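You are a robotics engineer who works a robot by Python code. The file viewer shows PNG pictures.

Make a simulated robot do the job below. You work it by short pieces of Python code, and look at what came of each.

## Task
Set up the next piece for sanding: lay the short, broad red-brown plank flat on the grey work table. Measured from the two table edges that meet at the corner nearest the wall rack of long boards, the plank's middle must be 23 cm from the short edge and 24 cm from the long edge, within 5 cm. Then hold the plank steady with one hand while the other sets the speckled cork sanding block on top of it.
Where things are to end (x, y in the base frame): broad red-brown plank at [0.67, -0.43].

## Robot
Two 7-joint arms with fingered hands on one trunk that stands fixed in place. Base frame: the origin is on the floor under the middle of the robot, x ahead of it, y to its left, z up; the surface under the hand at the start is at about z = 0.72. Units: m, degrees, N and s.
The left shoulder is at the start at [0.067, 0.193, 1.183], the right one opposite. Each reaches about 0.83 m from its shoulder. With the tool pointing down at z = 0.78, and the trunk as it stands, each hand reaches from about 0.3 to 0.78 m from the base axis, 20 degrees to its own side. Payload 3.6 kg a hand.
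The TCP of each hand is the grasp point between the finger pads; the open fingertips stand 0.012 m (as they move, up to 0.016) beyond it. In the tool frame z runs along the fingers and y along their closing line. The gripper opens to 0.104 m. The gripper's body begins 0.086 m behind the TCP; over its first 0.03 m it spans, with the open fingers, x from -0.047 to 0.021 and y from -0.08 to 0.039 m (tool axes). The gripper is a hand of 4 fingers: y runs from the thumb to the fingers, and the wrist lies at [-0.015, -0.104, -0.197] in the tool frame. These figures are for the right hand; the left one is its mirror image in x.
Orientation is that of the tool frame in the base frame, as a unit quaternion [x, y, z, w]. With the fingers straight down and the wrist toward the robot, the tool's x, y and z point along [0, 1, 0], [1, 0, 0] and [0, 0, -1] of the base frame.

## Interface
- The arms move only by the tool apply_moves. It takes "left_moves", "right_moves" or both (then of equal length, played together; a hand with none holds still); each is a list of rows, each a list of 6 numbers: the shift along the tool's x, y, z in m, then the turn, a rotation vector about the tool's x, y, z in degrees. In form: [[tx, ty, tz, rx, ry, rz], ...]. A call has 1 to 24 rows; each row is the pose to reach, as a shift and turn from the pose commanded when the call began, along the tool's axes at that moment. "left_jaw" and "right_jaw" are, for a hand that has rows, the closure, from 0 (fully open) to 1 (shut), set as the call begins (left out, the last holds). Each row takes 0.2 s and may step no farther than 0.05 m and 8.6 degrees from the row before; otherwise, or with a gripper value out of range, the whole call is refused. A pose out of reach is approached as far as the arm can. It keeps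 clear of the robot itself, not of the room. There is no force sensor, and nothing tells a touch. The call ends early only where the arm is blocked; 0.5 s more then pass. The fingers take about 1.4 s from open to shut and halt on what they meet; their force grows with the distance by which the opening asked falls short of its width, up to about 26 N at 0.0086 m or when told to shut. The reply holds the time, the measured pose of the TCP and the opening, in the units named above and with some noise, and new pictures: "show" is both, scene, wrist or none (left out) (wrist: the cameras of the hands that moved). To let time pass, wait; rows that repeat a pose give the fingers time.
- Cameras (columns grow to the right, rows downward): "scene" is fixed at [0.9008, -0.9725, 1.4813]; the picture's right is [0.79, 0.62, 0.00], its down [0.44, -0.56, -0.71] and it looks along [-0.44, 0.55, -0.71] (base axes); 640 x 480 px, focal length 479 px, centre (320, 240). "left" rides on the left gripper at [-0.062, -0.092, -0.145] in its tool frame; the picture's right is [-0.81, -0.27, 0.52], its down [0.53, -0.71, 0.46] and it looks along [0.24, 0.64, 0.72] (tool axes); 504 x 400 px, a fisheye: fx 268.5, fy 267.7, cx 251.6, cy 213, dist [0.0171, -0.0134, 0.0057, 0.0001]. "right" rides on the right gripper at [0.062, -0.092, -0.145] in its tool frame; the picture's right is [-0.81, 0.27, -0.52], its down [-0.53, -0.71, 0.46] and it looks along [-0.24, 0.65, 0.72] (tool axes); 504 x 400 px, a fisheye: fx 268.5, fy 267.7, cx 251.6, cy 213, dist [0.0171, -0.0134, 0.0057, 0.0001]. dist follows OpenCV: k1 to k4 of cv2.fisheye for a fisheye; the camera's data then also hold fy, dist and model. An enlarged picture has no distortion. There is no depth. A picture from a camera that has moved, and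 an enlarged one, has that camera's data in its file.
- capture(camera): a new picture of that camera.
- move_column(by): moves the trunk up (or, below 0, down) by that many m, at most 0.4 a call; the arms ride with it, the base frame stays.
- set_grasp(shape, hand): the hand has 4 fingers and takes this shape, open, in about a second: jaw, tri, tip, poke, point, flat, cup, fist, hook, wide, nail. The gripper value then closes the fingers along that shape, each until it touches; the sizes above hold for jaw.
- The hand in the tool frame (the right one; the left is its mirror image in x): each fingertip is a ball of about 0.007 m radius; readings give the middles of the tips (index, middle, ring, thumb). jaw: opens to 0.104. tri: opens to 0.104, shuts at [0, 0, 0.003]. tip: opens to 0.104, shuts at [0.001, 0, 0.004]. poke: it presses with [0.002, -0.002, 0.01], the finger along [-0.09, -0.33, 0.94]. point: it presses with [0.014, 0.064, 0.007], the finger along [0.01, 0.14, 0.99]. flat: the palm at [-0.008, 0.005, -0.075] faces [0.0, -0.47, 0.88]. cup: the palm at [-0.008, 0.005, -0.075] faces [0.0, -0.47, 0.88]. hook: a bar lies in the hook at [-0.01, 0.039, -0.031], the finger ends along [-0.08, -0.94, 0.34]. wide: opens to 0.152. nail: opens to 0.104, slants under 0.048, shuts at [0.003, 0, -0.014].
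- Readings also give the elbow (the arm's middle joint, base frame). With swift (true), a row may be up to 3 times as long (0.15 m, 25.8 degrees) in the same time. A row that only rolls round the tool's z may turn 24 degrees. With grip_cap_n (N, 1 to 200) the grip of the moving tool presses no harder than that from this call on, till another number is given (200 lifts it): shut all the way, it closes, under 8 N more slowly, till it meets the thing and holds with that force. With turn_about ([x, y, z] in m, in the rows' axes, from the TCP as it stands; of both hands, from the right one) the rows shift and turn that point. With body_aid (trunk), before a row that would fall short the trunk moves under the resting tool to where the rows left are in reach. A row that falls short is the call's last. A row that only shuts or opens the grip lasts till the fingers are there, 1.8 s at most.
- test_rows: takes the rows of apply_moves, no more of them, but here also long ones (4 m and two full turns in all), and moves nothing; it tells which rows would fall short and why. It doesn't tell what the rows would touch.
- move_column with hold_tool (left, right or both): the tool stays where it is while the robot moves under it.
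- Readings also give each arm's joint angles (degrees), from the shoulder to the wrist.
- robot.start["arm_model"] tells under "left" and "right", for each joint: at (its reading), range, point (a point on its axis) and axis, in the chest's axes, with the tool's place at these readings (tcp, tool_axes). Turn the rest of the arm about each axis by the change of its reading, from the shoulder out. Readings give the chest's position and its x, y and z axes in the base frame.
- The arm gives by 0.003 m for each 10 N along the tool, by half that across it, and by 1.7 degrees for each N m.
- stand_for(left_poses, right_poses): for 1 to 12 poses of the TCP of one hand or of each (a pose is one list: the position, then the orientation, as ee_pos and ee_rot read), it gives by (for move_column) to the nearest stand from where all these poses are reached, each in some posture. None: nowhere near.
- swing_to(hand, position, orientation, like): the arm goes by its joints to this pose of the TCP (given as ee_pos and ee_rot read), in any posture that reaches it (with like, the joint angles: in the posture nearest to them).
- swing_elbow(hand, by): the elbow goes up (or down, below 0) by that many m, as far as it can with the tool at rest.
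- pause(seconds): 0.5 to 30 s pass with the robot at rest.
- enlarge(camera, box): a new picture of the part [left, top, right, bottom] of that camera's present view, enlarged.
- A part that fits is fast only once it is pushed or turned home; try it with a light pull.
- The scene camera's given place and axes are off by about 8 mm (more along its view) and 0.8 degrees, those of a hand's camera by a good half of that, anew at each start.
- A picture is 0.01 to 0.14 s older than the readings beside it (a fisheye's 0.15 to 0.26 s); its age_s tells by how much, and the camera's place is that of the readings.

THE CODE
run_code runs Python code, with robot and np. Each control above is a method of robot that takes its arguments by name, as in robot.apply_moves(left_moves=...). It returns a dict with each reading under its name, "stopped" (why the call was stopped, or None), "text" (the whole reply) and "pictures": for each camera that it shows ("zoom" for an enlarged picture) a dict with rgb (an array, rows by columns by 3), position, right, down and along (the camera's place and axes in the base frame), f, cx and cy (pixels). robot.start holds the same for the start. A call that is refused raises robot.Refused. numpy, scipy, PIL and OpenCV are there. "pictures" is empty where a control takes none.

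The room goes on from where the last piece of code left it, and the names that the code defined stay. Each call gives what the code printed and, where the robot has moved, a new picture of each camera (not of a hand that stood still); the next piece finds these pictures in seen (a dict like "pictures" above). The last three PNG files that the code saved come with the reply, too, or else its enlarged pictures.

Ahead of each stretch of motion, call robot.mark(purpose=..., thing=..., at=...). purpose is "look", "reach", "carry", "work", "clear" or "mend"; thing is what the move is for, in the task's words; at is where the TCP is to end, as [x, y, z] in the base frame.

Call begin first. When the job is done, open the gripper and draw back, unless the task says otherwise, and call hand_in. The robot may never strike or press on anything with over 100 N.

Request:
begin()

```text
The code runs in /workdir/runs/start0.
time_s: 0.0
left_ee_pos: [0.4676, -0.0292, 1.0267]
left_ee_rot: [0.707, 0.707, 0.0, 0.0]
left_width: 0.1038
left_shape: jaw
left_fingertips: [[-0.0056, 0.0581, 0.0028], [0.011, 0.0591, 0.0035], [0.0285, 0.0607, -0.0002], [-0.0006, -0.0585, 0.0023]]
left_joint angles: [98.1, 14.6, -63.3, 117.2, 41.1, -115.2, 77.6]
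left_elbow: [0.3616, 0.246, 1.0975]
right_ee_pos: [0.3177, -0.3696, 0.9615]
right_ee_rot: [0.706, 0.708, 0.0, -0.001]
right_width: 0.1038
right_shape: jaw
right_fingertips: [[0.0065, 0.0576, 0.0032], [-0.0105, 0.059, 0.0041], [-0.0283, 0.0589, -0.0003], [-0.0008, -0.0586, 0.0023]]
right_joint angles: [41.8, 133.8, -52.6, 143.8, 24.7, -14.9, 91.0]
right_elbow: [0.0298, -0.4319, 1.3809]
trunk travel left (down, up): [-0.415, 0.121]
chest position: [0.0493, -0.0007, 1.1919]
chest axes: [[0.8914, 0.0, -0.4532], [0.0, 1.0, 0.0], [0.4532, 0.0, 0.8914]]
at 0 s; pictures: scene, right, left
```

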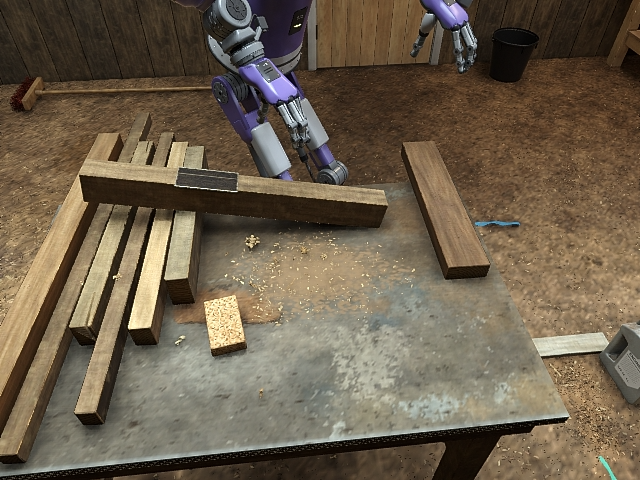

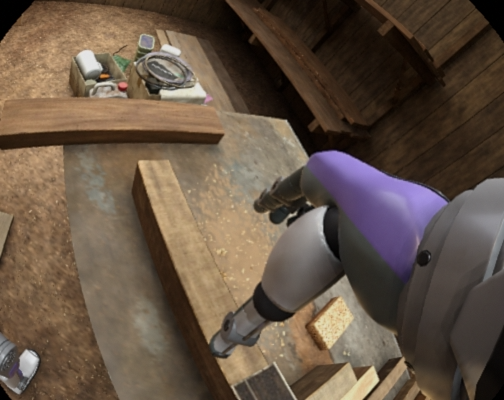

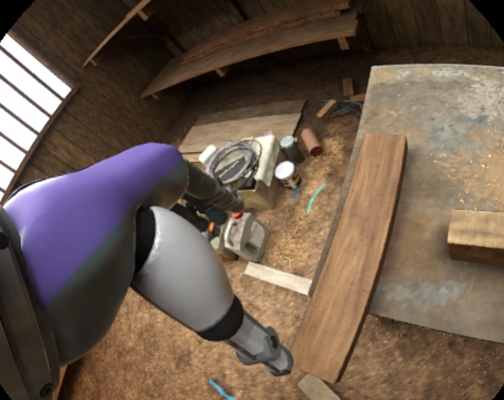

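```python
import numpy as np, cv2
from PIL import Image
S=robot.start
print(S.keys())
for k,p in S['pictures'].items():
    print(k,{a:b for a,b in p.items() if a!='rgb'})
print(S['arm_model'])
z=robot.enlarge(camera='scene',box=[360,110,560,310])
print({a:b for a,b in z['pictures']['zoom'].items() if a!='rgb'})
Image.fromarray(z['pictures']['zoom']['rgb']).save('z1.png')
z2=robot.enlarge(camera='scene',box=[160,260,300,380])
Image.fromarray(z2['pictures']['zoom']['rgb']).save('z2.png')
Image.fromarray(S['pictures']['scene']['rgb']).resize((1280,960),Image.LANCZOS).save('s.png')
```

```text
dict_keys(['stopped', 'text', 'time_s', 'left_ee_pos', 'left_ee_rot', 'left_width', 'left_shape', 'left_fingertips', 'left_joint angles', 'left_elbow', 'right_ee_pos', 'right_ee_rot', 'right_width', 'right_shape', 'right_fingertips', 'right_joint angles', 'right_elbow', 'trunk travel left (down, up)', 'chest position', 'chest axes', 'pictures', 'arm_model'])
scene {'position': array([ 0.9008, -0.9725,  1.4813]), 'right': array([0.7856, 0.6188, 0.    ]), 'down': array([ 0.4383, -0.5564, -0.7059]), 'along': array([-0.4368,  0.5545, -0.7083]), 'f': 479.1, 'cx': 320.0, 'cy': 240.0, 'age_s': 0.105}
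right {'position': array([ 0.2252, -0.3067,  1.1062]), 'right': array([ 0.2771, -0.8111,  0.515 ]), 'down': array([-0.7132, -0.5328, -0.4555]), 'along': array([ 0.6438, -0.2411, -0.7262]), 'f': 268.5, 'cx': 251.6, 'cy': 213.0, 'fy': 267.7, 'dist': array([ 0.0171, -0.0134,  0.0057,  0.0001]), 'model': 'fisheye', 'age_s': 0.199}
left {'position': array([ 0.375 , -0.0916,  1.17  ]), 'right': array([-0.2753, -0.8101, -0.5175]), 'down': array([-0.7145,  0.5326, -0.4536]), 'along': array([ 0.6431,  0.2449, -0.7255]), 'f': 268.5, 'cx': 251.6, 'cy': 213.0, 'fy': 267.7, 'dist': array([ 0.0171, -0.0134,  0.0057,  0.0001]), 'model': 'fisheye', 'age_s': 0.205}
{'left': {'at': [98.06, 14.57, -63.3, 117.19, 41.09, -115.17, 77.6], 'range': [[-66.0, 170.0], [-23.0, 147.0], [-147.0, 147.0], [2.0, 144.0], [-164.0, 164.0], [-115.0, 115.0], [-172.0, 172.0]], 'point': [[0.02, 0.1246, 0.0], [0.02, 0.1926, 0.0], [0.1097, 0.2162, 0.0127], [0.3236, 0.2459, 0.0563], [0.3233, 0.1594, 0.0995], [0.2654, -0.0137, 0.1703], [0.3148, -0.0137, 0.1461]], 'axis': [[0.0, -1.0, 0.0], [-0.1403, 0.0, 0.9901], [-0.9583, -0.2516, -0.1358], [0.2373, -0.4349, -0.8686], [0.296, 0.884, -0.3618], [-0.4293, -0.2153, -0.8772], [-0.8982, -0.0004, 0.4397]], 'slides': [False, False, False, False, False, False, False], 'tcp': [0.4478, -0.0286, 0.0417], 'tool_axes': [[-0.0006, 1.0, -0.0002], [0.8917, 0.0006, 0.4527], [0.4527, 0.0001, -0.8917]]}, 'right': {'at': [41.85, 133.76, -52.61, 143.81, 24.75, -14.87, 91.01], 'range': [[-66.0, 170.0], [-23.0, 147.0], [-147.0, 147.0], [2.0, 144.0], [-164.0, 164.0], [-115.0, 115.0], [-172.0, 172.0]], 'point': [[0.02, -0.1246, 0.0], [0.02, -0.1926, 0.0], [-0.0232, -0.2602, 0.0482], [-0.0996, -0.434, 0.1601], [-0.0081, -0.4355, 0.1289], [0.1614, -0.3849, 0.0449], [0.2108, -0.3848, 0.0207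]], 'axis': [[0.0, -1.0, 0.0], [-0.745, 0.0, -0.6671], [-0.4614, -0.7222, 0.5153], [0.2993, 0.42, 0.8567], [0.8655, 0.2584, -0.429], [0.4399, 0.0173, 0.8979], [0.898, 0.0019, -0.44]], 'slides': [False, False, False, False, False, False, False], 'tcp': [0.3437, -0.3695, -0.0838], 'tool_axes': [[-0.0016, 1.0, 0.0011], [0.8918, 0.0009, 0.4524], [0.4524, 0.0017, -0.8918]]}}
{'position': array([ 0.9008, -0.9725,  1.4813]), 'right': array([0.7856, 0.6188, 0.    ]), 'down': array([ 0.4383, -0.5564, -0.7059]), 'along': array([-0.4368,  0.5545, -0.7083]), 'f': 1149.7, 'cx': -16.0, 'cy': 312.0, 'age_s': 0.105}
at 0 s; pictures: z1.png, z2.png, s.png
```

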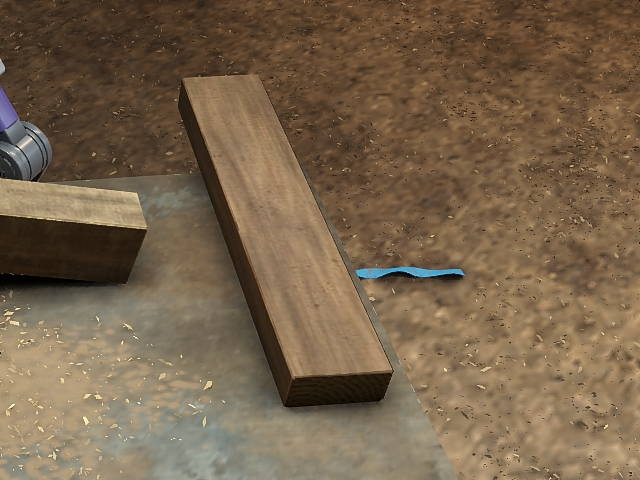

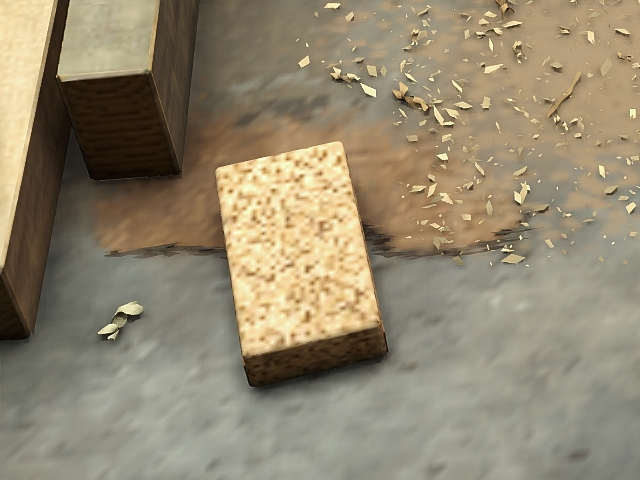

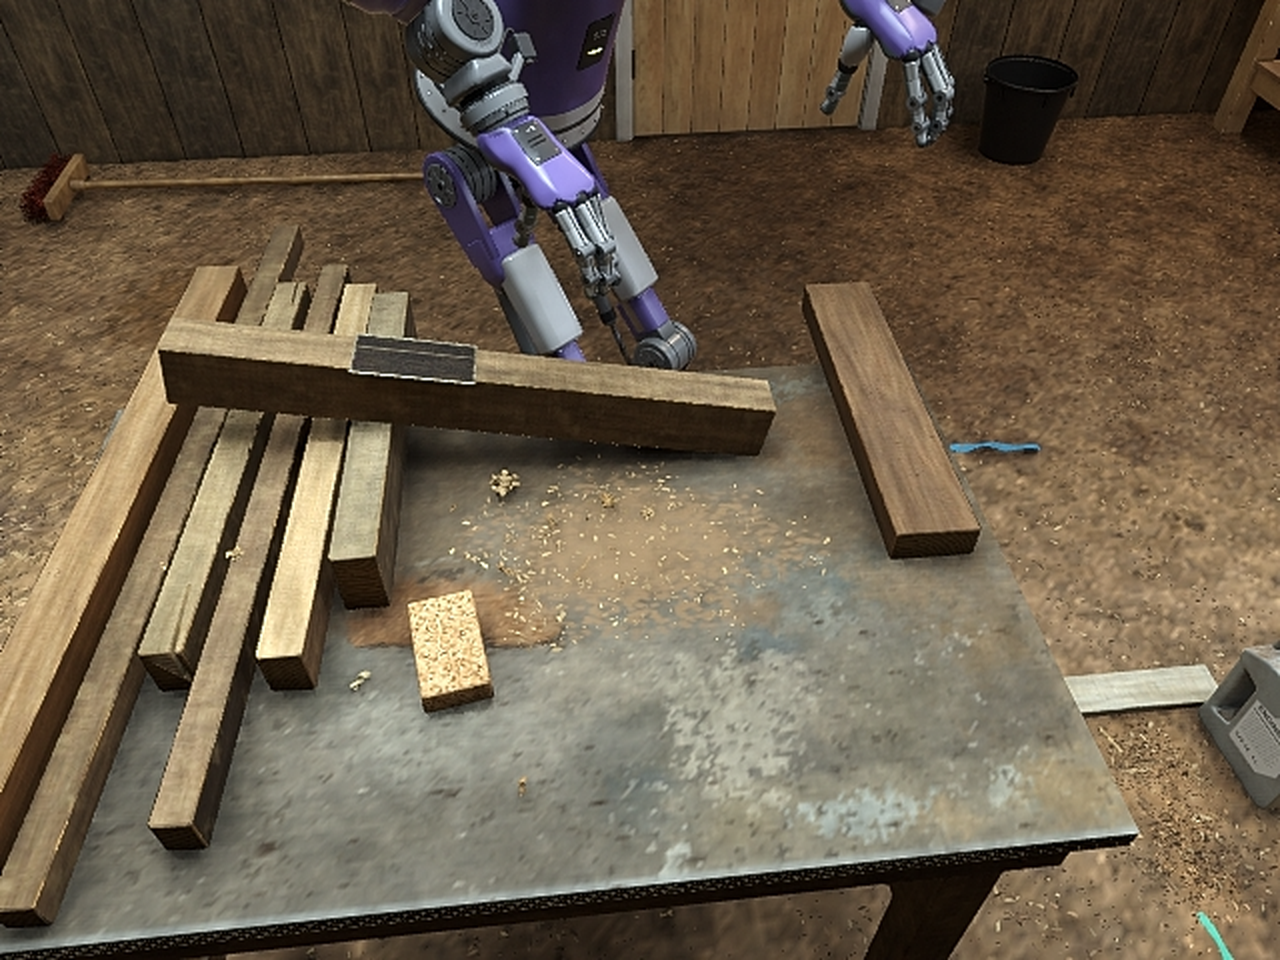

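```python
def ray(p,u,v):
    if p.get('model')=='fisheye':
        K=np.array([[p['f'],0,p['cx']],[0,p['fy'],p['cy']],[0,0,1]])
        x,y=cv2.fisheye.undistortPoints(np.array([[[u,v]]],float),K,np.array(p['dist'],float))[0,0]
    else:
        x=(u-p['cx'])/p['f'];y=(v-p['cy'])/p['f']
    d=p['along']+x*p['right']+y*p['down']
    return d/np.linalg.norm(d)
def onz(p,u,v,z):
    d=ray(p,u,v);t=(z-p['position'][2])/d[2]
    return p['position']+t*d
def proj(p,X):
    X=np.asarray(X,float)-p['position']
    c=np.array([X@p['right'],X@p['down'],X@p['along']])
    if p.get('model')=='fisheye':
        r=np.hypot(c[0],c[1]);th=np.arctan2(r,c[2]);k=p['dist']
        td=th*(1+k[0]*th**2+k[1]*th**4+k[2]*th**6+k[3]*th**8)
        return np.array([p['cx']+p['f']*td*c[0]/r,p['cy']+p['fy']*td*c[1]/r])
    return np.array([p['cx']+p['f']*c[0]/c[2],p['cy']+p['f']*c[1]/c[2]])
def tri(*obs):
    A=np.zeros((3,3));b=np.zeros(3)
    for p,u,v in obs:
        d=ray(p,u,v);M=np.eye(3)-np.outer(d,d);A+=M;b+=M@p['position']
    X=np.linalg.solve(A,b)
    return X,[np.round(np.linalg.norm(np.cross(X-p['position'],ray(p,u,v))),4) for p,u,v in obs]
np.set_printoptions(precision=4,suppress=True)
sc=S['pictures']['scene'];L0=S['pictures']['left'];R0=S['pictures']['right']
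Z1=z['pictures']['zoom'];Z2=z2['pictures']['zoom']
for n,(u,v) in dict(c1=(569,417),e1=(0,474),e2=(490,272),e3=(384,183),e4=(412,183),e5=(58,205)).items(): print(n,onz(sc,u,v,.72))
print('plank bottom',onz(Z1,285,406,.72),onz(Z1,383,401,.72))
for zz in (.75,.76):
  print('plank top',zz,[onz(Z1,u,v,zz) for u,v in [(292,377),(393,371),(257,74),(182,78)]])
print('cork bottom',onz(Z2,250,387,.72),onz(Z2,387,351,.72))
for zz in (.745,.75):
  print('cork top',[onz(Z2,u,v,zz) for u,v in [(243,356),(381,323),(342,141),(216,168)]])
print('beam',[onz(sc,u,v,.72) for u,v in [(379,227)]])
zl=robot.enlarge(camera='left',box=[270,50,504,400]); ZL=zl['pictures']['zoom']
Image.fromarray(ZL['rgb']).save('zl.png')
zr=robot.enlarge(camera='right',box=[0,60,330,300]); ZR=zr['pictures']['zoom']
Image.fromarray(ZR['rgb']).save('zr.png')
zr2=robot.enlarge(camera='right',box=[260,260,400,390]); ZR2=zr2['pictures']['zoom']
Image.fromarray(ZR2['rgb']).save('zr2.png')
```

```text
c1 [ 1.0056 -0.4457  0.72  ]
e1 [ 0.3604 -1.0669  0.72  ]
e2 [ 0.771  -0.2299  0.72  ]
e3 [ 0.4325 -0.1148  0.72  ]
e4 [ 0.4885 -0.0707  0.72  ]
e5 [-0.1407 -0.6749  0.72  ]
plank bottom [ 0.7067 -0.3056  0.72  ] [ 0.7709 -0.2479  0.72  ]
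plank top 0.75 [array([ 0.7038, -0.2992,  0.75  ]), array([ 0.7684, -0.2397,  0.75  ]), array([0.4572, 0.0898, 0.75  ]), array([0.3948, 0.0304, 0.75  ])]
plank top 0.76 [array([ 0.7065, -0.3085,  0.76  ]), array([ 0.7702, -0.2497,  0.76  ]), array([0.4633, 0.0753, 0.76  ]), array([0.4017, 0.0167, 0.76  ])]
cork bottom [ 0.463  -0.7303  0.72  ] [ 0.4984 -0.6786  0.72  ]
cork top [array([ 0.4634, -0.7295,  0.745 ]), array([ 0.4993, -0.6795,  0.745 ]), array([ 0.4115, -0.6171,  0.745 ]), array([ 0.3757, -0.6662,  0.745 ])]
cork top [array([ 0.4663, -0.7311,  0.75  ]), array([ 0.502 , -0.6815,  0.75  ]), array([ 0.4148, -0.6195,  0.75  ]), array([ 0.3792, -0.6683,  0.75  ])]
beam [array([ 0.512 , -0.2591,  0.72  ])]
at 0 s; pictures: zl.png, zr.png, zr2.png
```

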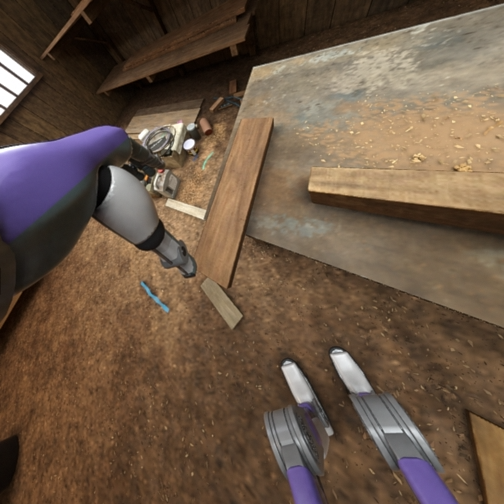

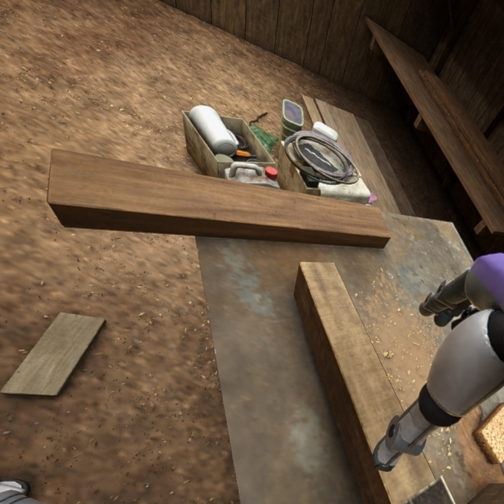

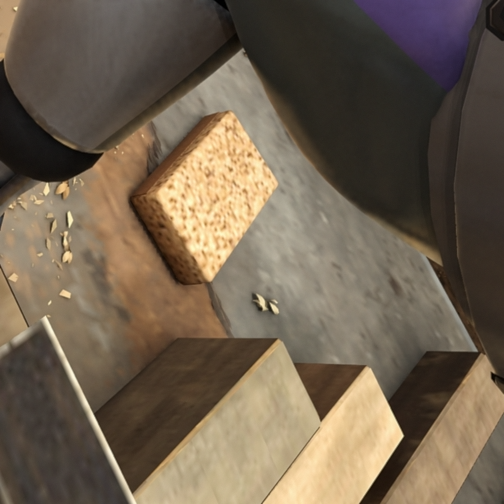

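```python
for n,P in dict(ZL=ZL,ZR=ZR,ZR2=ZR2).items(): print(n,{a:b for a,b in P.items() if a!='rgb'})
print('corner',tri((sc,569,417),(L0,371,66)))
print('plank far-left top',tri((Z1,393,371),(ZL,241,117)))
print('plank far-right top',tri((Z1,292,377),(ZL,273,117),(ZR,390,237)))
print('plank near-right top',tri((Z1,182,78),(ZL,228,288),(ZR,48,203)))
print('plank near-left top',tri((Z1,257,74),(ZR,51,150)))
print('plank near-right bottom',tri((Z1,179,110),(ZR,66,226)))
print('plank far-right bottom',tri((Z1,285,406),(ZR,383,248)))
print('cork',tri((Z2,243,356),(ZR2,277,183)),tri((Z2,381,323),(ZR2,232,111)),tri((Z2,342,141),(ZR2,141,198)),tri((Z2,216,168),(ZR2,207,283)))
print('beam top',tri((sc,384,190),(ZL,311,168)),tri((sc,388,205),(ZL,311,168)),tri((sc,388,205),(ZR,335,263)),tri((sc,384,190),(ZR,299,263)))
from scipy.spatial.transform import Rotation as Rot
def Rdown(yaw,pitch=0,roll=0):
    # yaw: heading of tool y ; pitch>0 : fingers lean forward (along tool y)
    R=np.array([[0,1,0],[1,0,0],[0,0,-1.]])
    return Rot.from_euler('z',yaw,degrees=True).as_matrix()@R@Rot.from_euler('x',-pitch,degrees=True).as_matrix()@Rot.from_euler('y',roll,degrees=True).as_matrix()
def pose(p,R): return [float(a) for a in p]+[float(a) for a in Rot.from_matrix(R).as_quat()]
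print(Rdown(0,20))
def sf(**k):
    try:
        r=robot.stand_for(**k); return r['text']
    except Exception as e: return 'ERR '+str(e)
print(sf(right_poses=[pose([.585,-.116,.74],Rdown(43)),pose([.67,-.43,.74],Rdown(5)),pose([.67,-.43,.82],Rdown(5))]))
print(sf(left_poses=[pose([.585,-.116,.74],Rdown(43)),pose([.67,-.43,.74],Rdown(0))]))
print(sf(left_poses=[pose([.67,-.43,.74],Rdown(-46))]))
print(sf(left_poses=[pose([.66,-.26,.74],Rdown(0))]))
print(sf(left_poses=[pose([.66,-.26,.76],Rdown(-35,20))]))
print(sf(left_poses=[pose([.62,-.26,.76],Rdown(-35,20))]))
```

```text
ZL {'position': array([ 0.375 , -0.0916,  1.17  ]), 'right': array([-0.2753, -0.8101, -0.5175]), 'down': array([-0.7145,  0.5326, -0.4536]), 'along': array([ 0.6431,  0.2449, -0.7255]), 'f': 155.9, 'cx': 169.4, 'cy': 169.4, 'age_s': 0.205}
ZR {'position': array([ 0.2252, -0.3067,  1.1062]), 'right': array([ 0.2771, -0.8111,  0.515 ]), 'down': array([-0.7132, -0.5328, -0.4555]), 'along': array([ 0.6438, -0.2411, -0.7262]), 'f': 257.6, 'cx': 416.9, 'cy': 315.6, 'age_s': 0.199}
ZR2 {'position': array([ 0.2252, -0.3067,  1.1062]), 'right': array([ 0.2771, -0.8111,  0.515 ]), 'down': array([-0.7132, -0.5328, -0.4555]), 'along': array([ 0.6438, -0.2411, -0.7262]), 'f': 713.8, 'cx': -22.8, 'cy': -126.7, 'age_s': 0.199}
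corner (array([ 1.0059, -0.4413,  0.7122]), [np.float64(0.001), np.float64(0.001)])
plank far-left top (array([ 0.767 , -0.2473,  0.7542]), [np.float64(0.0034), np.float64(0.0034)])
plank far-right top (array([ 0.6989, -0.3038,  0.7474]), [np.float64(0.0071), np.float64(0.0055), np.float64(0.0048)])
plank near-right top (array([0.3841, 0.0283, 0.7441]), [np.float64(0.011), np.float64(0.011), np.float64(0.0041)])
plank near-left top (array([0.4521, 0.0962, 0.7391]), [np.float64(0.0055), np.float64(0.0055)])
plank near-right bottom (array([0.3923, 0.0343, 0.6997]), [np.float64(0.004), np.float64(0.004)])
plank far-right bottom (array([ 0.7017, -0.2997,  0.7063]), [np.float64(0.0051), np.float64(0.0051)])
cork (array([ 0.4594, -0.7279,  0.7392]), [np.float64(0.0006), np.float64(0.0006)]) (array([ 0.494 , -0.6789,  0.7393]), [np.float64(0.0027), np.float64(0.0027)]) (array([ 0.4018, -0.6121,  0.7327]), [np.float64(0.0017), np.float64(0.0017)]) (array([ 0.3705, -0.665 ,  0.7401]), [np.float64(0.0018), np.float64(0.0018)])
beam top (array([ 0.4987, -0.2395,  0.8103]), [np.float64(0.0035), np.float64(0.0035)]) (array([ 0.5129, -0.2493,  0.781 ]), [np.float64(0.0085), np.float64(0.0085)]) (array([ 0.518 , -0.2504,  0.7796]), [np.float64(0.006), np.float64(0.006)]) (array([ 0.4814, -0.2105,  0.7777]), [np.float64(0.0067), np.float64(0.0067)])
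[[ 0.      0.9397  0.342 ]
 [ 1.      0.      0.    ]
 [ 0.      0.342  -0.9397]]
by: -0.3
by: None
by: None
by: None
by: -0.3
by: -0.3
at 0 s; pictures: scene
```

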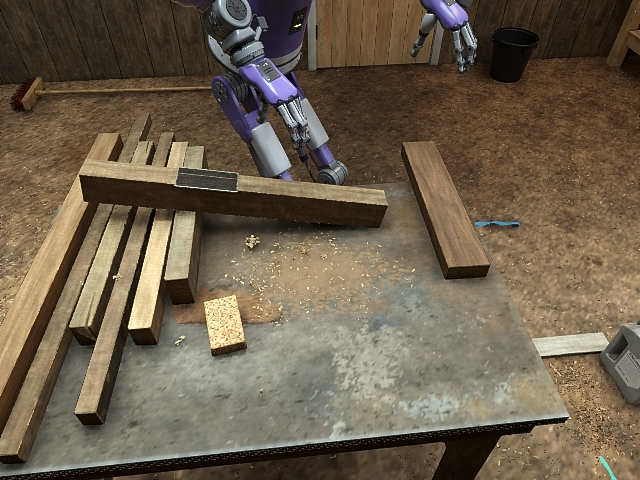

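```python
def q2R(q): return Rot.from_quat(q).as_matrix()
def relrow(p0,R0,p,R):
    return [float(a) for a in np.r_[R0.T@(np.array(p)-p0),np.degrees(Rot.from_matrix(R0.T@R).as_rotvec())]]
pR=np.array(S['right_ee_pos']);RR=q2R(S['right_ee_rot']);pL=np.array(S['left_ee_pos']);RL=q2R(S['left_ee_rot'])
for nm,p,R in [('grasp',[.58,-.11,.735],Rdown(43)),('pl0',[.67,-.43,.735],Rdown(0)),('pl10',[.67,-.43,.735],Rdown(10)),('pl-10',[.67,-.43,.735],Rdown(-10)),('pl0p15',[.67,-.43,.735],Rdown(0,15)),('pl0 .65',[.65,-.41,.735],Rdown(0)),('pl-30',[.67,-.43,.735],Rdown(-30)),('cork-',[.435,-.672,.73],Rdown(-35)),('cork+',[.435,-.672,.73],Rdown(55)),('cork--',[.435,-.672,.73],Rdown(-125)),('corkset',[.67,-.45,.77],Rdown(0)),('corkset',[.67,-.45,.77],Rdown(-90)),('corkset',[.67,-.45,.77],Rdown(90)),('corkset',[.67,-.45,.77],Rdown(0,20))]:
    t=robot.test_rows(right_moves=[relrow(pR,RR,p,R)])
    print(nm,sf(right_poses=[pose(p,R)]),'|',t['text'])
```

```text
grasp by: -0.1 | every row is in reach
right fingertips at the last pose, as now bent (base frame): [[0.619, -0.066, 0.732], [0.632, -0.078, 0.731], [0.643, -0.091, 0.735], [0.538, -0.15, 0.733]]
pl0 by: -0.3 | right hand would fall short: row 1 (row 1: the arm is stretched; short by 0.011 m and 0.0 degrees; the last pose is in reach with the trunk moved by -0.15 m; with body_aid the robot looks for a place from which the rows are in reach)
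right fingertips at the last pose, as now bent (base frame): [[0.728, -0.425, 0.732], [0.729, -0.442, 0.731], [0.729, -0.459, 0.735], [0.611, -0.43, 0.733]]
pl10 by: -0.3 | right hand would fall short: row 1 (row 1: the arm is stretched; short by 0.021 m and 0.0 degrees; the last pose is in reach with the trunk moved by -0.15 m; with body_aid the robot looks for a place from which the rows are in reach)
right fingertips at the last pose, as now bent (base frame): [[0.726, -0.415, 0.732], [0.73, -0.431, 0.731], [0.733, -0.448, 0.735], [0.612, -0.441, 0.733]]
pl-10 by: -0.3 | every row is in reach
right fingertips at the last pose, as now bent (base frame): [[0.728, -0.435, 0.732], [0.726, -0.452, 0.731], [0.723, -0.468, 0.735], [0.612, -0.42, 0.733]]
pl0p15 by: -0.3 | every row is in reach
right fingertips at the last pose, as now bent (base frame): [[0.727, -0.425, 0.747], [0.728, -0.442, 0.746], [0.727, -0.459, 0.75], [0.614, -0.43, 0.718]]
pl0 .65 by: -0.3 | every row is in reach
right fingertips at the last pose, as now bent (base frame): [[0.708, -0.405, 0.732], [0.709, -0.422, 0.731], [0.709, -0.439, 0.735], [0.591, -0.41, 0.733]]
pl-30 by: -0.3 | every row is in reach
right fingertips at the last pose, as now bent (base frame): [[0.723, -0.454, 0.732], [0.716, -0.47, 0.731], [0.707, -0.484, 0.735], [0.619, -0.401, 0.733]]
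cork- by: -0.3 | every row is in reach
right fingertips at the last pose, as now bent (base frame): [[0.486, -0.701, 0.727], [0.477, -0.715, 0.726], [0.467, -0.729, 0.73], [0.387, -0.638, 0.728]]
cork+ by: None | right hand would fall short: row 1 (row 1: joint 1 at its end (1 is at the shoulder); short by 0.102 m and 14.0 degrees; no clear posture reaches the last pose from here; with body_aid the robot looks for a place from which the rows are in reach)
right fingertips at the last pose, as now bent (base frame): [[0.463, -0.621, 0.727], [0.478, -0.63, 0.726], [0.492, -0.64, 0.73], [0.401, -0.72, 0.728]]
cork-- by: -0.3 | right hand would fall short: row 1 (row 1: the arm is stretched; short by 0.013 m and 4.0 degrees; the last pose is in reach with the trunk moved by -0.15 m; with body_aid the robot looks for a place from which the rows are in reach)
right fingertips at the last pose, as now bent (base frame): [[0.406, -0.723, 0.727], [0.392, -0.714, 0.726], [0.378, -0.704, 0.73], [0.469, -0.624, 0.728]]
corkset by: -0.3 | right hand would fall short: row 1 (row 1: joint 1, 2 at its end (1 is at the shoulder); short by 0.022 m and 0.0 degrees; the last pose is in reach with the trunk moved by -0.15 m; with body_aid the robot looks for a place from which the rows are in reach)
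right fingertips at the last pose, as now bent (base frame): [[0.728, -0.445, 0.767], [0.729, -0.462, 0.766], [0.729, -0.479, 0.77], [0.611, -0.45, 0.768]]
corkset by: -0.3 | right hand would fall short: row 1 (row 1: the arm is stretched; short by 0.033 m and 7.0 degrees; the last pose is in reach with the trunk moved by -0.1 m; with body_aid the robot looks for a place from which the rows are in reach)
right fingertips at the last pose, as now bent (base frame): [[0.676, -0.509, 0.767], [0.659, -0.51, 0.766], [0.642, -0.509, 0.77], [0.67, -0.392, 0.768]]
corkset by: None | right hand would fall short: row 1 (row 1: joint 1 at its end (1 is at the shoulder); short by 0.119 m and 27.0 degrees; no clear posture reaches the last pose from here; with body_aid the robot looks for a place from which the rows are in reach)
right fingertips at the last pose, as now bent (base frame): [[0.664, -0.393, 0.767], [0.681, -0.392, 0.766], [0.698, -0.392, 0.77], [0.67, -0.51, 0.768]]
corkset by: -0.3 | every row is in reach
right fingertips at the last pose, as now bent (base frame): [[0.726, -0.445, 0.787], [0.727, -0.462, 0.786], [0.725, -0.479, 0.79], [0.615, -0.45, 0.748]]
at 0 s; pictures: scene
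```

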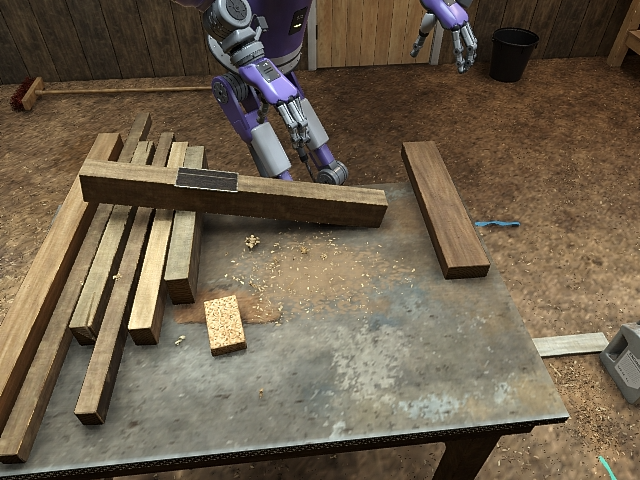

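```python
print(Rdown(0,0,30))
def short(t): 
    s=t['text'].split('\n')[0]
    return s.replace('with body_aid the robot looks for a place from which the rows are in reach','')
for psi in (90,100,105):
  a=np.array([np.cos(np.radians(psi)),np.sin(np.radians(psi)),0])
  for roll in (0,-20,-35):
    p=np.array([.665,-.425,.745])+.17*a;R=Rdown(psi-90,0,roll)
    print(psi,roll,p,R[:,2],sf(left_poses=[pose(p,R)]),short(robot.test_rows(left_moves=[relrow(pL,RL,p,R)])))
print('grey beam end',onz(Z2,91,179,.715),onz(Z2,181,175,.715),onz(Z2,151,71,.79),onz(Z2,58,77,.79), tri((Z2,151,71),(ZR2,277,339)),tri((Z2,181,175),(ZR2,178,338)))
zb=robot.enlarge(camera='scene',box=[320,150,440,240]);ZB=zb['pictures']['zoom'];Image.fromarray(ZB['rgb']).save('zb.png')
zb2=robot.enlarge(camera='right',box=[110,120,240,250]);ZB2=zb2['pictures']['zoom'];Image.fromarray(ZB2['rgb']).save('zb2.png')
zb3=robot.enlarge(camera='left',box=[340,110,490,280]);ZB3=zb3['pictures']['zoom'];Image.fromarray(ZB3['rgb']).save('zb3.png')
```

```text
[[ 0.     1.     0.   ]
 [ 0.866  0.     0.5  ]
 [ 0.5    0.    -0.866]]
90 0 [ 0.665 -0.255  0.745] [ 0.  0. -1.] by: None left hand would fall short: row 1 (row 1: joint 2 at its end (1 is at the shoulder); short by 0.116 m and 0.0 degrees; no clear posture reaches the last pose from here; )
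90 -20 [ 0.665 -0.255  0.745] [ 0.     -0.342  -0.9397] by: -0.3 left hand would fall short: row 1 (row 1: joint 2 at its end (1 is at the shoulder); short by 0.077 m and 3.0 degrees; the last pose is in reach with the trunk moved by -0.2 m; )
90 -35 [ 0.665 -0.255  0.745] [ 0.     -0.5736 -0.8192] by: -0.4 left hand would fall short: row 1 (row 1: joint 2 at its end (1 is at the shoulder); short by 0.058 m and 5.0 degrees; the last pose is in reach with the trunk moved by -0.25 m; )
100 0 [ 0.6355 -0.2576  0.745 ] [ 0.  0. -1.] by: None left hand would fall short: row 1 (row 1: joint 2 at its end (1 is at the shoulder); short by 0.11 m and 2.0 degrees; no clear posture reaches the last pose from here; )
100 -20 [ 0.6355 -0.2576  0.745 ] [ 0.0594 -0.3368 -0.9397] by: -0.3 left hand would fall short: row 1 (row 1: joint 2 at its end (1 is at the shoulder); short by 0.062 m and 4.0 degrees; the last pose is in reach with the trunk moved by -0.25 m; )
100 -35 [ 0.6355 -0.2576  0.745 ] [ 0.0996 -0.5649 -0.8192] by: -0.4 left hand would fall short: row 1 (row 1: joint 2 at its end (1 is at the shoulder); short by 0.034 m and 3.0 degrees; the last pose is in reach with the trunk moved by -0.15 m; )
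105 0 [ 0.621  -0.2608  0.745 ] [ 0.  0. -1.] by: None left hand would fall short: row 1 (row 1: joint 2 at its end (1 is at the shoulder); short by 0.11 m and 4.0 degrees; no clear posture reaches the last pose from here; )
105 -20 [ 0.621  -0.2608  0.745 ] [ 0.0885 -0.3304 -0.9397] by: -0.3 left hand would fall short: row 1 (row 1: joint 2 at its end (1 is at the shoulder); short by 0.06 m and 4.0 degrees; the last pose is in reach with the trunk moved by -0.25 m; )
105 -35 [ 0.621  -0.2608  0.745 ] [ 0.1485 -0.554  -0.8192] by: -0.3 left hand would fall short: row 1 (row 1: joint 2 at its end (1 is at the shoulder); short by 0.027 m and 2.0 degrees; the last pose is in reach with the trunk moved by -0.15 m; )
grey beam end [ 0.3106 -0.6969  0.715 ] [ 0.3439 -0.6675  0.715 ] [ 0.3405 -0.665   0.79  ] [ 0.309  -0.6945  0.79  ] (array([ 0.3408, -0.6666,  0.7923]), [np.float64(0.0015), np.float64(0.0015)]) (array([ 0.3415, -0.6685,  0.7149]), [np.float64(0.0023), np.float64(0.0023)])
at 0 s; pictures: scene, zb.png, zb2.png, zb3.png
```

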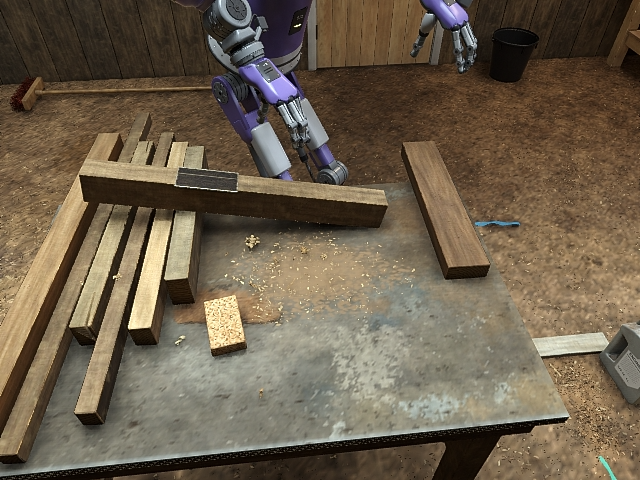

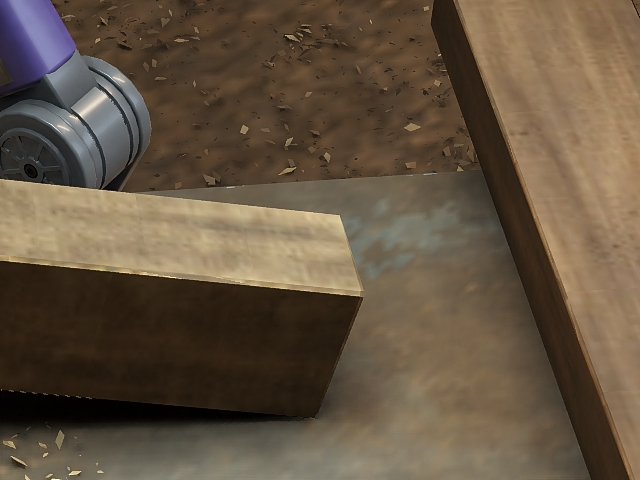

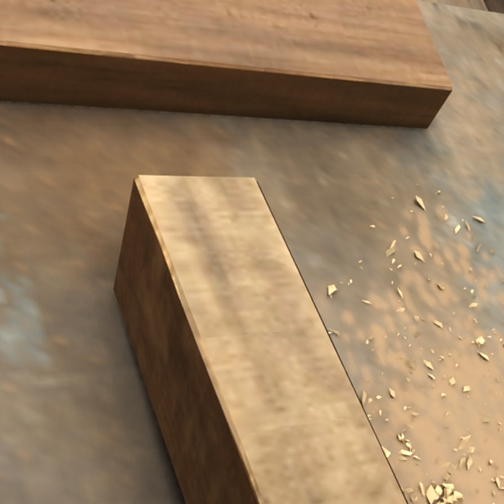

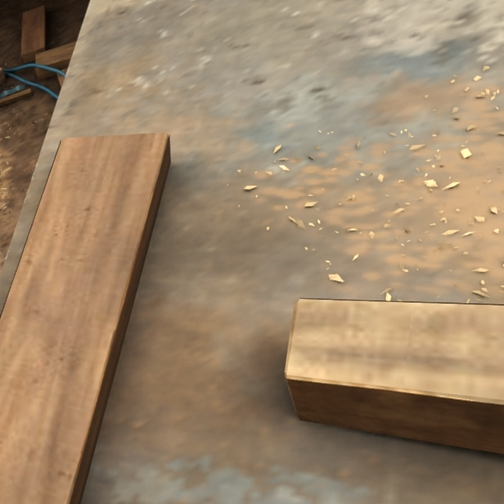

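```python
def zoom(cam,box,name=None):
    P=robot.enlarge(camera=cam,box=box)['pictures']['zoom']
    if name: Image.fromarray(P['rgb']).save(name+'.png')
    return P
A1=zoom('scene',[380,125,460,185],'a1')
A2=zoom('left',[275,290,395,400],'a2')
A3=zoom('right',[0,80,90,170],'a3')
```

```text
at 0 s; pictures: a1.png, a2.png, a3.png
```

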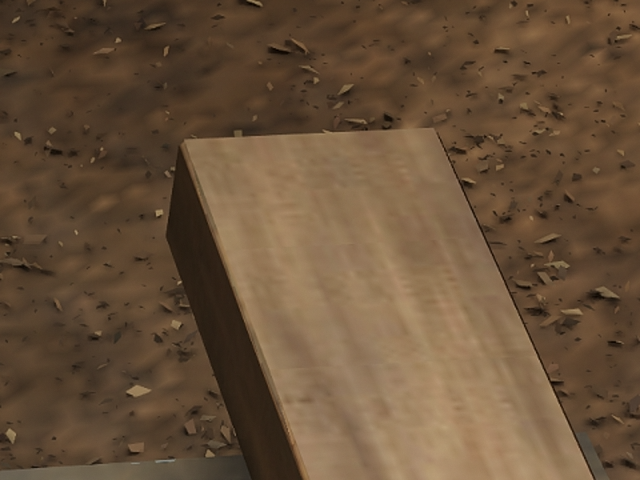

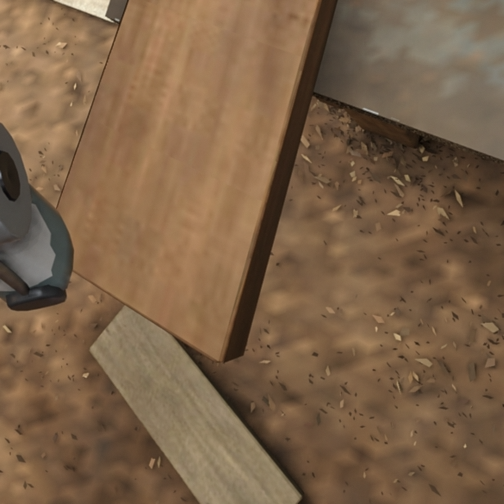

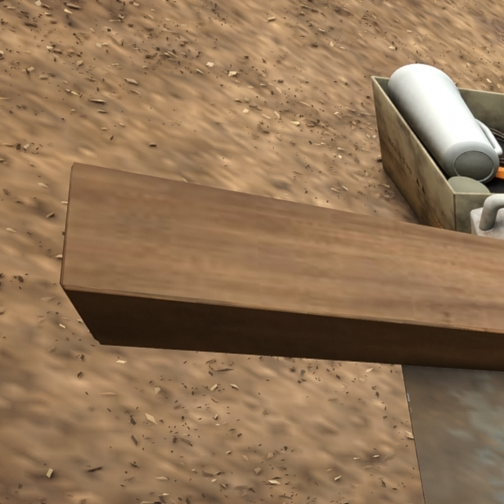

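```python
B1=zoom('scene',[430,240,510,300],'b1')
B2=zoom('left',[340,55,440,175],'b2')
B3=zoom('right',[190,90,300,170],'b3')
```

```text
at 0 s; pictures: b1.png, b2.png, b3.png
```

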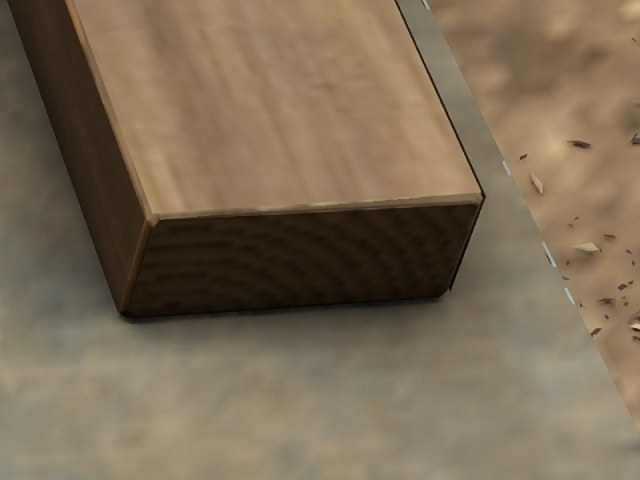

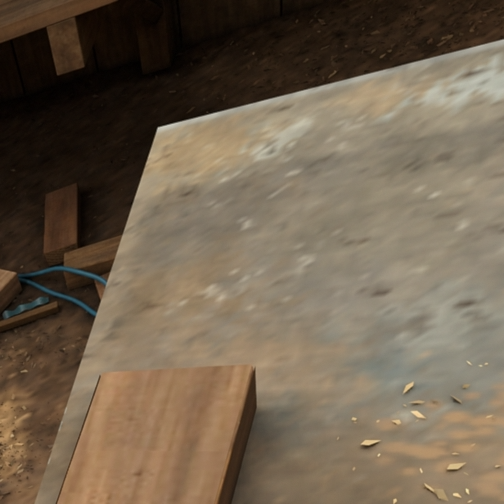

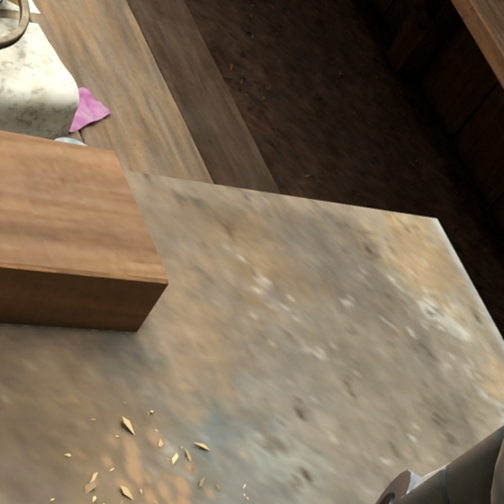

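```python
from scipy.optimize import least_squares
def corr(P,c):
    Q=dict(P);M=np.c_[P['right'],P['down'],P['along']]
    U,_,Vt=np.linalg.svd(M);M=U@Vt
    M2=M@Rot.from_rotvec(c[:3]).as_matrix()
    Q['right'],Q['down'],Q['along']=M2.T
    Q['position']=P['position']+M@c[3:]
    return Q
def boxpt(b,zt,sa,sb,top):
    a=np.array([np.cos(b[2]),np.sin(b[2]),0]);n=np.array([np.sin(b[2]),-np.cos(b[2]),0])
    return np.array([b[0],b[1],zt])+sa*a*b[3]/2+sb*n*b[4]/2+np.array([0,0,top*b[5]])
# plank: sa=+1 overhanging end; sb=+1 away from robot
OBS=[('scene',A1,182,140,('P',1,-1,1)),('scene',A1,437,127,('P',1,1,1)),('scene',A1,166,236,('P',1,-1,0)),
('left',A2,226,363,('P',1,-1,1)),('left',A2,244,356,('P',1,-1,0)),
('right',A3,60,286,('P',1,-1,1)),('right',A3,72,162,('P',1,1,1)),('right',A3,100,345,('P',1,-1,0)),
('scene',B1,151,218,('P',-1,-1,1)),('scene',B1,484,196,('P',-1,1,1)),('scene',B1,120,318,('P',-1,-1,0)),('scene',B1,450,295,('P',-1,1,0)),
('left',B2,254,365,('P',-1,-1,1)),('left',B2,100,373,('P',-1,1,1)),('left',B2,256,408,('P',-1,-1,0)),
('right',B3,168,282,('P',-1,-1,1)),('right',B3,116,151,('P',-1,1,1)),('right',B3,137,332,('P',-1,-1,0)),
('left',B2,157,127,('T',)),('right',B3,437,218,('T',)),('scene',sc,569,416.5,('T',)),
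('scene',Z2,243,357,('C',-1,-1,1)),('scene',Z2,382,323,('C',-1,1,1)),('scene',Z2,342,140,('C',1,1,1)),('scene',Z2,215,168,('C',1,-1,1)),('scene',Z2,249,388,('C',-1,-1,0)),('scene',Z2,388,352,('C',-1,1,0)),
('right',ZR2,278,183,('C',-1,-1,1)),('right',ZR2,232,110,('C',-1,1,1)),('right',ZR2,207,284,('C',1,-1,1)),('right',ZR2,180,284,('C',1,-1,0)),('right',ZR2,130,199,('C',1,1,0)),
('scene',ZB,363,294,('F',0)),('right',ZB2,257,177,('F',0)),('left',ZB3,298,298,('F',0)),
('scene',ZB,340,214,('F',1)),('right',ZB2,136,176,('F',1)),('left',ZB3,285,377,('F',1)),
('right',ZB2,113,290,('F',2)),('left',ZB3,300,420,('F',2)),
('scene',Z2,151,71,('F',3)),('right',ZR2,277,339,('F',3)),('scene',Z2,181,175,('F',4)),('right',ZR2,178,338,('F',4))]
CI={'scene':0,'left':1,'right':2}
def unpack(x):
    return x[:18].reshape(3,6),x[18],x[19:25],x[25:31],x[31:33],x[33:].reshape(-1,3)
def pt(key,x):
    c,zt,P,C,T,F=unpack(x)
    if key[0]=='P': return boxpt(P,zt,*key[1:])
    if key[0]=='C': return boxpt(C,zt,*key[1:])
    if key[0]=='T': return np.r_[T,zt]
    if key[0]=='K': return np.array(key[1])
    return F[key[1]]
def resid(x,full=False):
    c=unpack(x)[0];r=[]
    for cam,P,u,v,key in OBS:
        Q=corr(P,c[CI[cam]]);X=pt(key,x)
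        d=ray(Q,u,v);e=X-Q['position'];e=e/np.linalg.norm(e)
        r+=list(np.cross(d,e)/(0.0008 if cam=='scene' else 0.0015))
    if full: return np.linalg.norm(np.array(r).reshape(-1,3),axis=1)
    for i,(sr,st) in enumerate([(.5,.006),(.3,.003),(.3,.003)]):
        r+=list(c[i,:3]/np.radians(sr))+list(c[i,3:]/st)
    r.append((x[18]-.72)/.01)
    return np.array(r)
x0=np.r_[np.zeros(18),.715,[.58,-.11,np.radians(133),.445,.088,.038],[.435,-.672,np.radians(145),.108,.062,.025],1.0,-.44,[.515,-.255,.78,.48,-.215,.78,.48,-.22,.715,.34,-.667,.79,.34,-.667,.715]]
def fit():
    global X
    o=least_squares(resid,x0,loss='soft_l1');X=o.x
    cov=np.linalg.inv(o.jac.T@o.jac);sd=np.sqrt(np.diag(cov))
    c,zt,P,C,T,F=unpack(X)
    print('cams',np.degrees(c[:,:3]),c[:,3:]);print('zt',zt,sd[18]);print('plank',P,np.degrees(P[2]),sd[19:25]);print('cork',C,np.degrees(C[2]),sd[25:31]);print('T',T);print(F);print(np.round(resid(X,True),1))
fit()
```

```text
cams [[ 0.2498 -0.4681 -0.9692]
 [ 0.1439 -0.0289 -0.0581]
 [ 0.655   0.26    0.1368]] [[-0.001   0.0007  0.0026]
 [-0.0005 -0.0021  0.0063]
 [ 0.0002  0.0015 -0.0092]]
zt 0.7189922176024287 0.004514580088659244
plank [ 0.5683 -0.1096  2.3396  0.4516  0.0875  0.0388] 134.0489690177351 [0.004  0.0032 0.004  0.003  0.0008 0.0007]
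cork [ 0.432  -0.6755  2.5387  0.109   0.0615  0.0247] 145.45683883537563 [0.004  0.0036 0.0064 0.0011 0.0007 0.0011]
T [ 0.9962 -0.4347]
[[ 0.5104 -0.2518  0.789 ]
 [ 0.4737 -0.2142  0.7886]
 [ 0.4633 -0.2235  0.7193]
 [ 0.3395 -0.672   0.7943]
 [ 0.3404 -0.6728  0.7168]]
[0.4 0.3 0.5 1.  1.4 0.6 0.1 0.4 0.7 0.6 0.3 1.  0.4 0.9 0.6 1.3 1.3 0.2
 0.2 0.9 0.6 0.2 0.7 0.3 0.2 1.7 1.5 1.1 1.7 1.6 1.  0.8 0.2 0.3 0.2 0.3
 0.3 0.3 0.3 0.3 0.1 0.1 0.5 0.5]
at 0 s; pictures: none, as the robot has not moved
```

```python
AM=S['arm_model']
def fk(side,q,chest):
    m=AM[side];R=np.eye(3);t=np.zeros(3);pts=[]
    for i in range(7):
        p=np.array(m['point'][i]);a=np.array(m['axis'][i]);a=a/np.linalg.norm(a)
        pts.append(R@p+t)
        Ri=Rot.from_rotvec(a*np.radians(q[i]-m['at'][i])).as_matrix()
        t=R@(p-Ri@p)+t;R=R@Ri
    tcp=R@np.array(m['tcp'])+t;Rt=R@np.array(m['tool_axes']).T
    cp,cR=chest
    return cp+cR@tcp,cR@Rt,np.array([cp+cR@p for p in pts])
def chest_of(r): return np.array(r['chest position']),np.array(r['chest axes']).T
ch0=chest_of(S)
for s in ('left','right'):
    p,R,pts=fk(s,AM[s]['at'],ch0);print(p,R,pts,sep='\n')
def ik(side,p,R,chest,q0,w=0.002):
    lo,hi=np.array(AM[side]['range']).T
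    def f(q):
        a,B,_=fk(side,q,chest)
        return np.r_[(a-p)*100,Rot.from_matrix(B.T@R).as_rotvec()*30,(q-q0)*w]
    o=least_squares(f,np.clip(q0,lo+1,hi-1),bounds=(lo,hi));a,B,pts=fk(side,o.x,chest)
    return o.x,np.linalg.norm(a-p),pts
import re
def need(side,p,R):
    p0,R0_=(pL,RL) if side=='left' else (pR,RR)
    t=robot.test_rows(**{side+'_moves':[relrow(p0,R0_,p,R)]})['text'].split('\n')[0]
    if 'every row' in t: return 0
    m=re.search(r'trunk moved by (-?[\d.]+)',t)
    return float(m.group(1)) if m else t[30:150]
for psi in (90,97,104):
  a=np.array([np.cos(np.radians(psi)),np.sin(np.radians(psi)),0]);c=np.array([.665,-.425,0])
  print(psi,'right place',need('right',c+[0,0,.742],Rdown(psi-90)),need('right',c+[0,0,.82],Rdown(psi-90)),'cork',need('right',c-.02*a+[0,0,.775],Rdown(psi-180)),need('right',c-.02*a+[0,0,.84],Rdown(psi-180)),need('right',c-.02*a+[0,0,.775],Rdown(psi-165)))
  for roll in (-25,-35,-45):
    print('   left',roll,[need('left',c+s*a+[0,0,.748],Rdown(psi-90,0,roll)) for s in (.17,.19)])
```

```text
[ 0.4674 -0.0293  1.0261]
[[-0.0006  1.     -0.0006]
 [ 1.      0.0006  0.0001]
 [ 0.0001 -0.0006 -1.    ]]
[[ 0.0671  0.1239  1.1828]
 [ 0.0671  0.1919  1.1828]
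 [ 0.1528  0.2155  1.1535]
 [ 0.3633  0.2452  1.0954]
 [ 0.3826  0.1587  1.1341]
 [ 0.3631 -0.0144  1.2234]
 [ 0.3961 -0.0144  1.1795]]
[ 0.3177 -0.3702  0.9614]
[[-0.0009  1.     -0.0009]
 [ 1.      0.0009  0.0017]
 [ 0.0017 -0.0009 -1.    ]]
[[ 0.0671 -0.1253  1.1828]
 [ 0.0671 -0.1933  1.1828]
 [ 0.0505 -0.2609  1.2454]
 [ 0.0331 -0.4347  1.3798]
 [ 0.1005 -0.4362  1.3105]
 [ 0.2135 -0.3856  1.1588]
 [ 0.2466 -0.3855  1.1148]]
90 right place 0 0 cork -0.1 -0.05 -0.15
   left -25 [-0.15, -0.1]
   left -35 [-0.25, -0.2]
   left -45 [-0.2, -0.2]
97 right place -0.15 0 cork -0.05 -0.05 -0.15
   left -25 [-0.25, -0.2]
   left -35 [-0.2, -0.15]
   left -45 [-0.15, -0.15]
104 right place -0.15 0 cork -0.05 0 0
   left -25 [-0.2, -0.15]
   left -35 [-0.15, -0.1]
   left -45 [-0.15, 0]
at 0 s; pictures: scene
```

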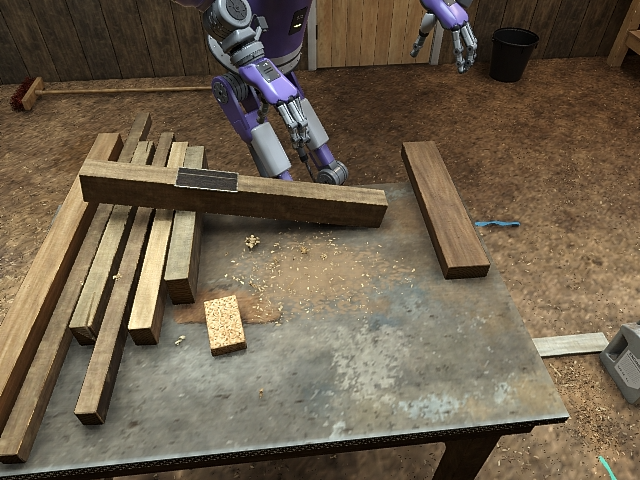

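```python
from scipy.interpolate import CubicSpline,PchipInterpolator
from scipy.spatial.transform import RotationSpline,Slerp
CMD={'left':(pL.copy(),RL.copy()),'right':(pR.copy(),RR.copy())}
def curve(side,wps,N=400):
    ps=np.array([CMD[side][0]]+[np.array(w[0],float) for w in wps]);Rs=[CMD[side][1]]+[w[1] for w in wps]
    d=[max(np.linalg.norm(ps[i+1]-ps[i])/.05,np.degrees(Rot.from_matrix(Rs[i].T@Rs[i+1]).magnitude())/8.6,1e-3) for i in range(len(wps))]
    t=np.r_[0,np.cumsum(d)]
    P=PchipInterpolator(t,ps)
    rv=np.array([Rot.from_matrix(R@Rs[0].T).as_rotvec() for R in Rs]);Q=PchipInterpolator(t,rv)
    tt=np.linspace(0,t[-1],N);pp=P(tt);rr=Rot.from_rotvec(Q(tt))
    ds=np.maximum(np.linalg.norm(np.diff(pp,axis=0),axis=1)/.05,np.degrees((rr[1:]*rr[:-1].inv()).magnitude())/8.6)+1e-9
    s=np.r_[0,np.cumsum(ds)]
    def at(u):
        x=np.interp(u*s[-1],s,tt);return P(x),Rot.from_rotvec(Q(x)).as_matrix()@Rs[0]
    return at,s[-1]
def ease(n,a=.25,b=.3):
    u=(np.arange(n)+.5)/n;v=np.minimum(1,np.minimum((u+.04)/a,(1-u+.02)/b));return np.cumsum(v)/v.sum()
def plan(n=None,speed=.8,a=.25,b=.3,**hands):
    cs={s:curve(s,w) for s,w in hands.items()}
    if n is None:
        n=2
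        while max(c[1] for c in cs.values())*np.diff(np.r_[0,ease(n,a,b)]).max()>speed and n<24: n+=1
    out={}
    for s,(at,L) in cs.items():
        poses=[at(u) for u in ease(n,a,b)]
        out[s]=poses
    return out
def rows(pl): return {s+'_moves':[relrow(*CMD[s],p,R) for p,R in ps] for s,ps in pl.items()}
def rep(r):
    for s in ('left','right'):
        p=np.array(r[s+'_ee_pos']);R=q2R(r[s+'_ee_rot'])
        print(s,p,'err',p-CMD[s][0],'rot',np.round(np.degrees(Rot.from_matrix(CMD[s][1].T@R).as_rotvec()),1),'w',r[s+'_width'],'q',r[s+'_joint angles'],'elbow',r[s+'_elbow'])
    print('t',r['time_s'],'stopped',r['stopped'],'chest',r.get('chest position'))
def go(pl,**k):
    global last
    last=robot.apply_moves(**rows(pl),**k)
    for s,ps in pl.items(): CMD[s]=ps[-1]
    rep(last);return last
def test(pl): print(len(list(pl.values())[0]),'rows:',robot.test_rows(**rows(pl))['text'])
pl1=plan(right=[([.45,-.235,.95],Rdown(24)),([.563,-.114,.86],Rdown(44))],left=[([.48,.06,.99],Rdown(0,0,-18)),([.50,.11,.94],Rdown(0,0,-35))])
test(pl1)
for (a,_),(b,_) in zip(pl1['right'],pl1['left']): print(a,b)
```

```text
13 rows: every row is in reach
left fingertips at the last pose, as now bent (base frame): [[0.558, 0.104, 0.94], [0.559, 0.117, 0.93], [0.56, 0.134, 0.923], [0.441, 0.109, 0.938]]
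right fingertips at the last pose, as now bent (base frame): [[0.601, -0.07, 0.857], [0.614, -0.081, 0.856], [0.626, -0.094, 0.86], [0.521, -0.155, 0.858]]
[ 0.326  -0.3613  0.9615] [ 0.4681 -0.0231  1.0251]
[ 0.3424 -0.3449  0.9611] [ 0.4691 -0.0112  1.0216]
[ 0.3669 -0.3203  0.9598] [0.471  0.0064 1.0157]
[ 0.393  -0.2938  0.9577] [0.4733 0.0241 1.0088]
[ 0.419  -0.2671  0.9546] [0.476  0.0403 1.0013]
[ 0.4448 -0.2404  0.9508] [0.4788 0.0548 0.9933]
[ 0.4701 -0.2139  0.9439] [0.4819 0.0675 0.9848]
[ 0.494  -0.1887  0.9303] [0.4855 0.0793 0.9756]
[ 0.5162 -0.1649  0.9119] [0.4894 0.0901 0.9656]
[ 0.5363 -0.1432  0.8915] [0.4936 0.0993 0.9553]
[ 0.5504 -0.1278  0.8753] [0.4969 0.1053 0.9474]
[ 0.5592 -0.1181  0.8647] [0.4991 0.1086 0.9423]
[ 0.563 -0.114  0.86 ] [0.5  0.11 0.94]
at 0 s; pictures: scene
```

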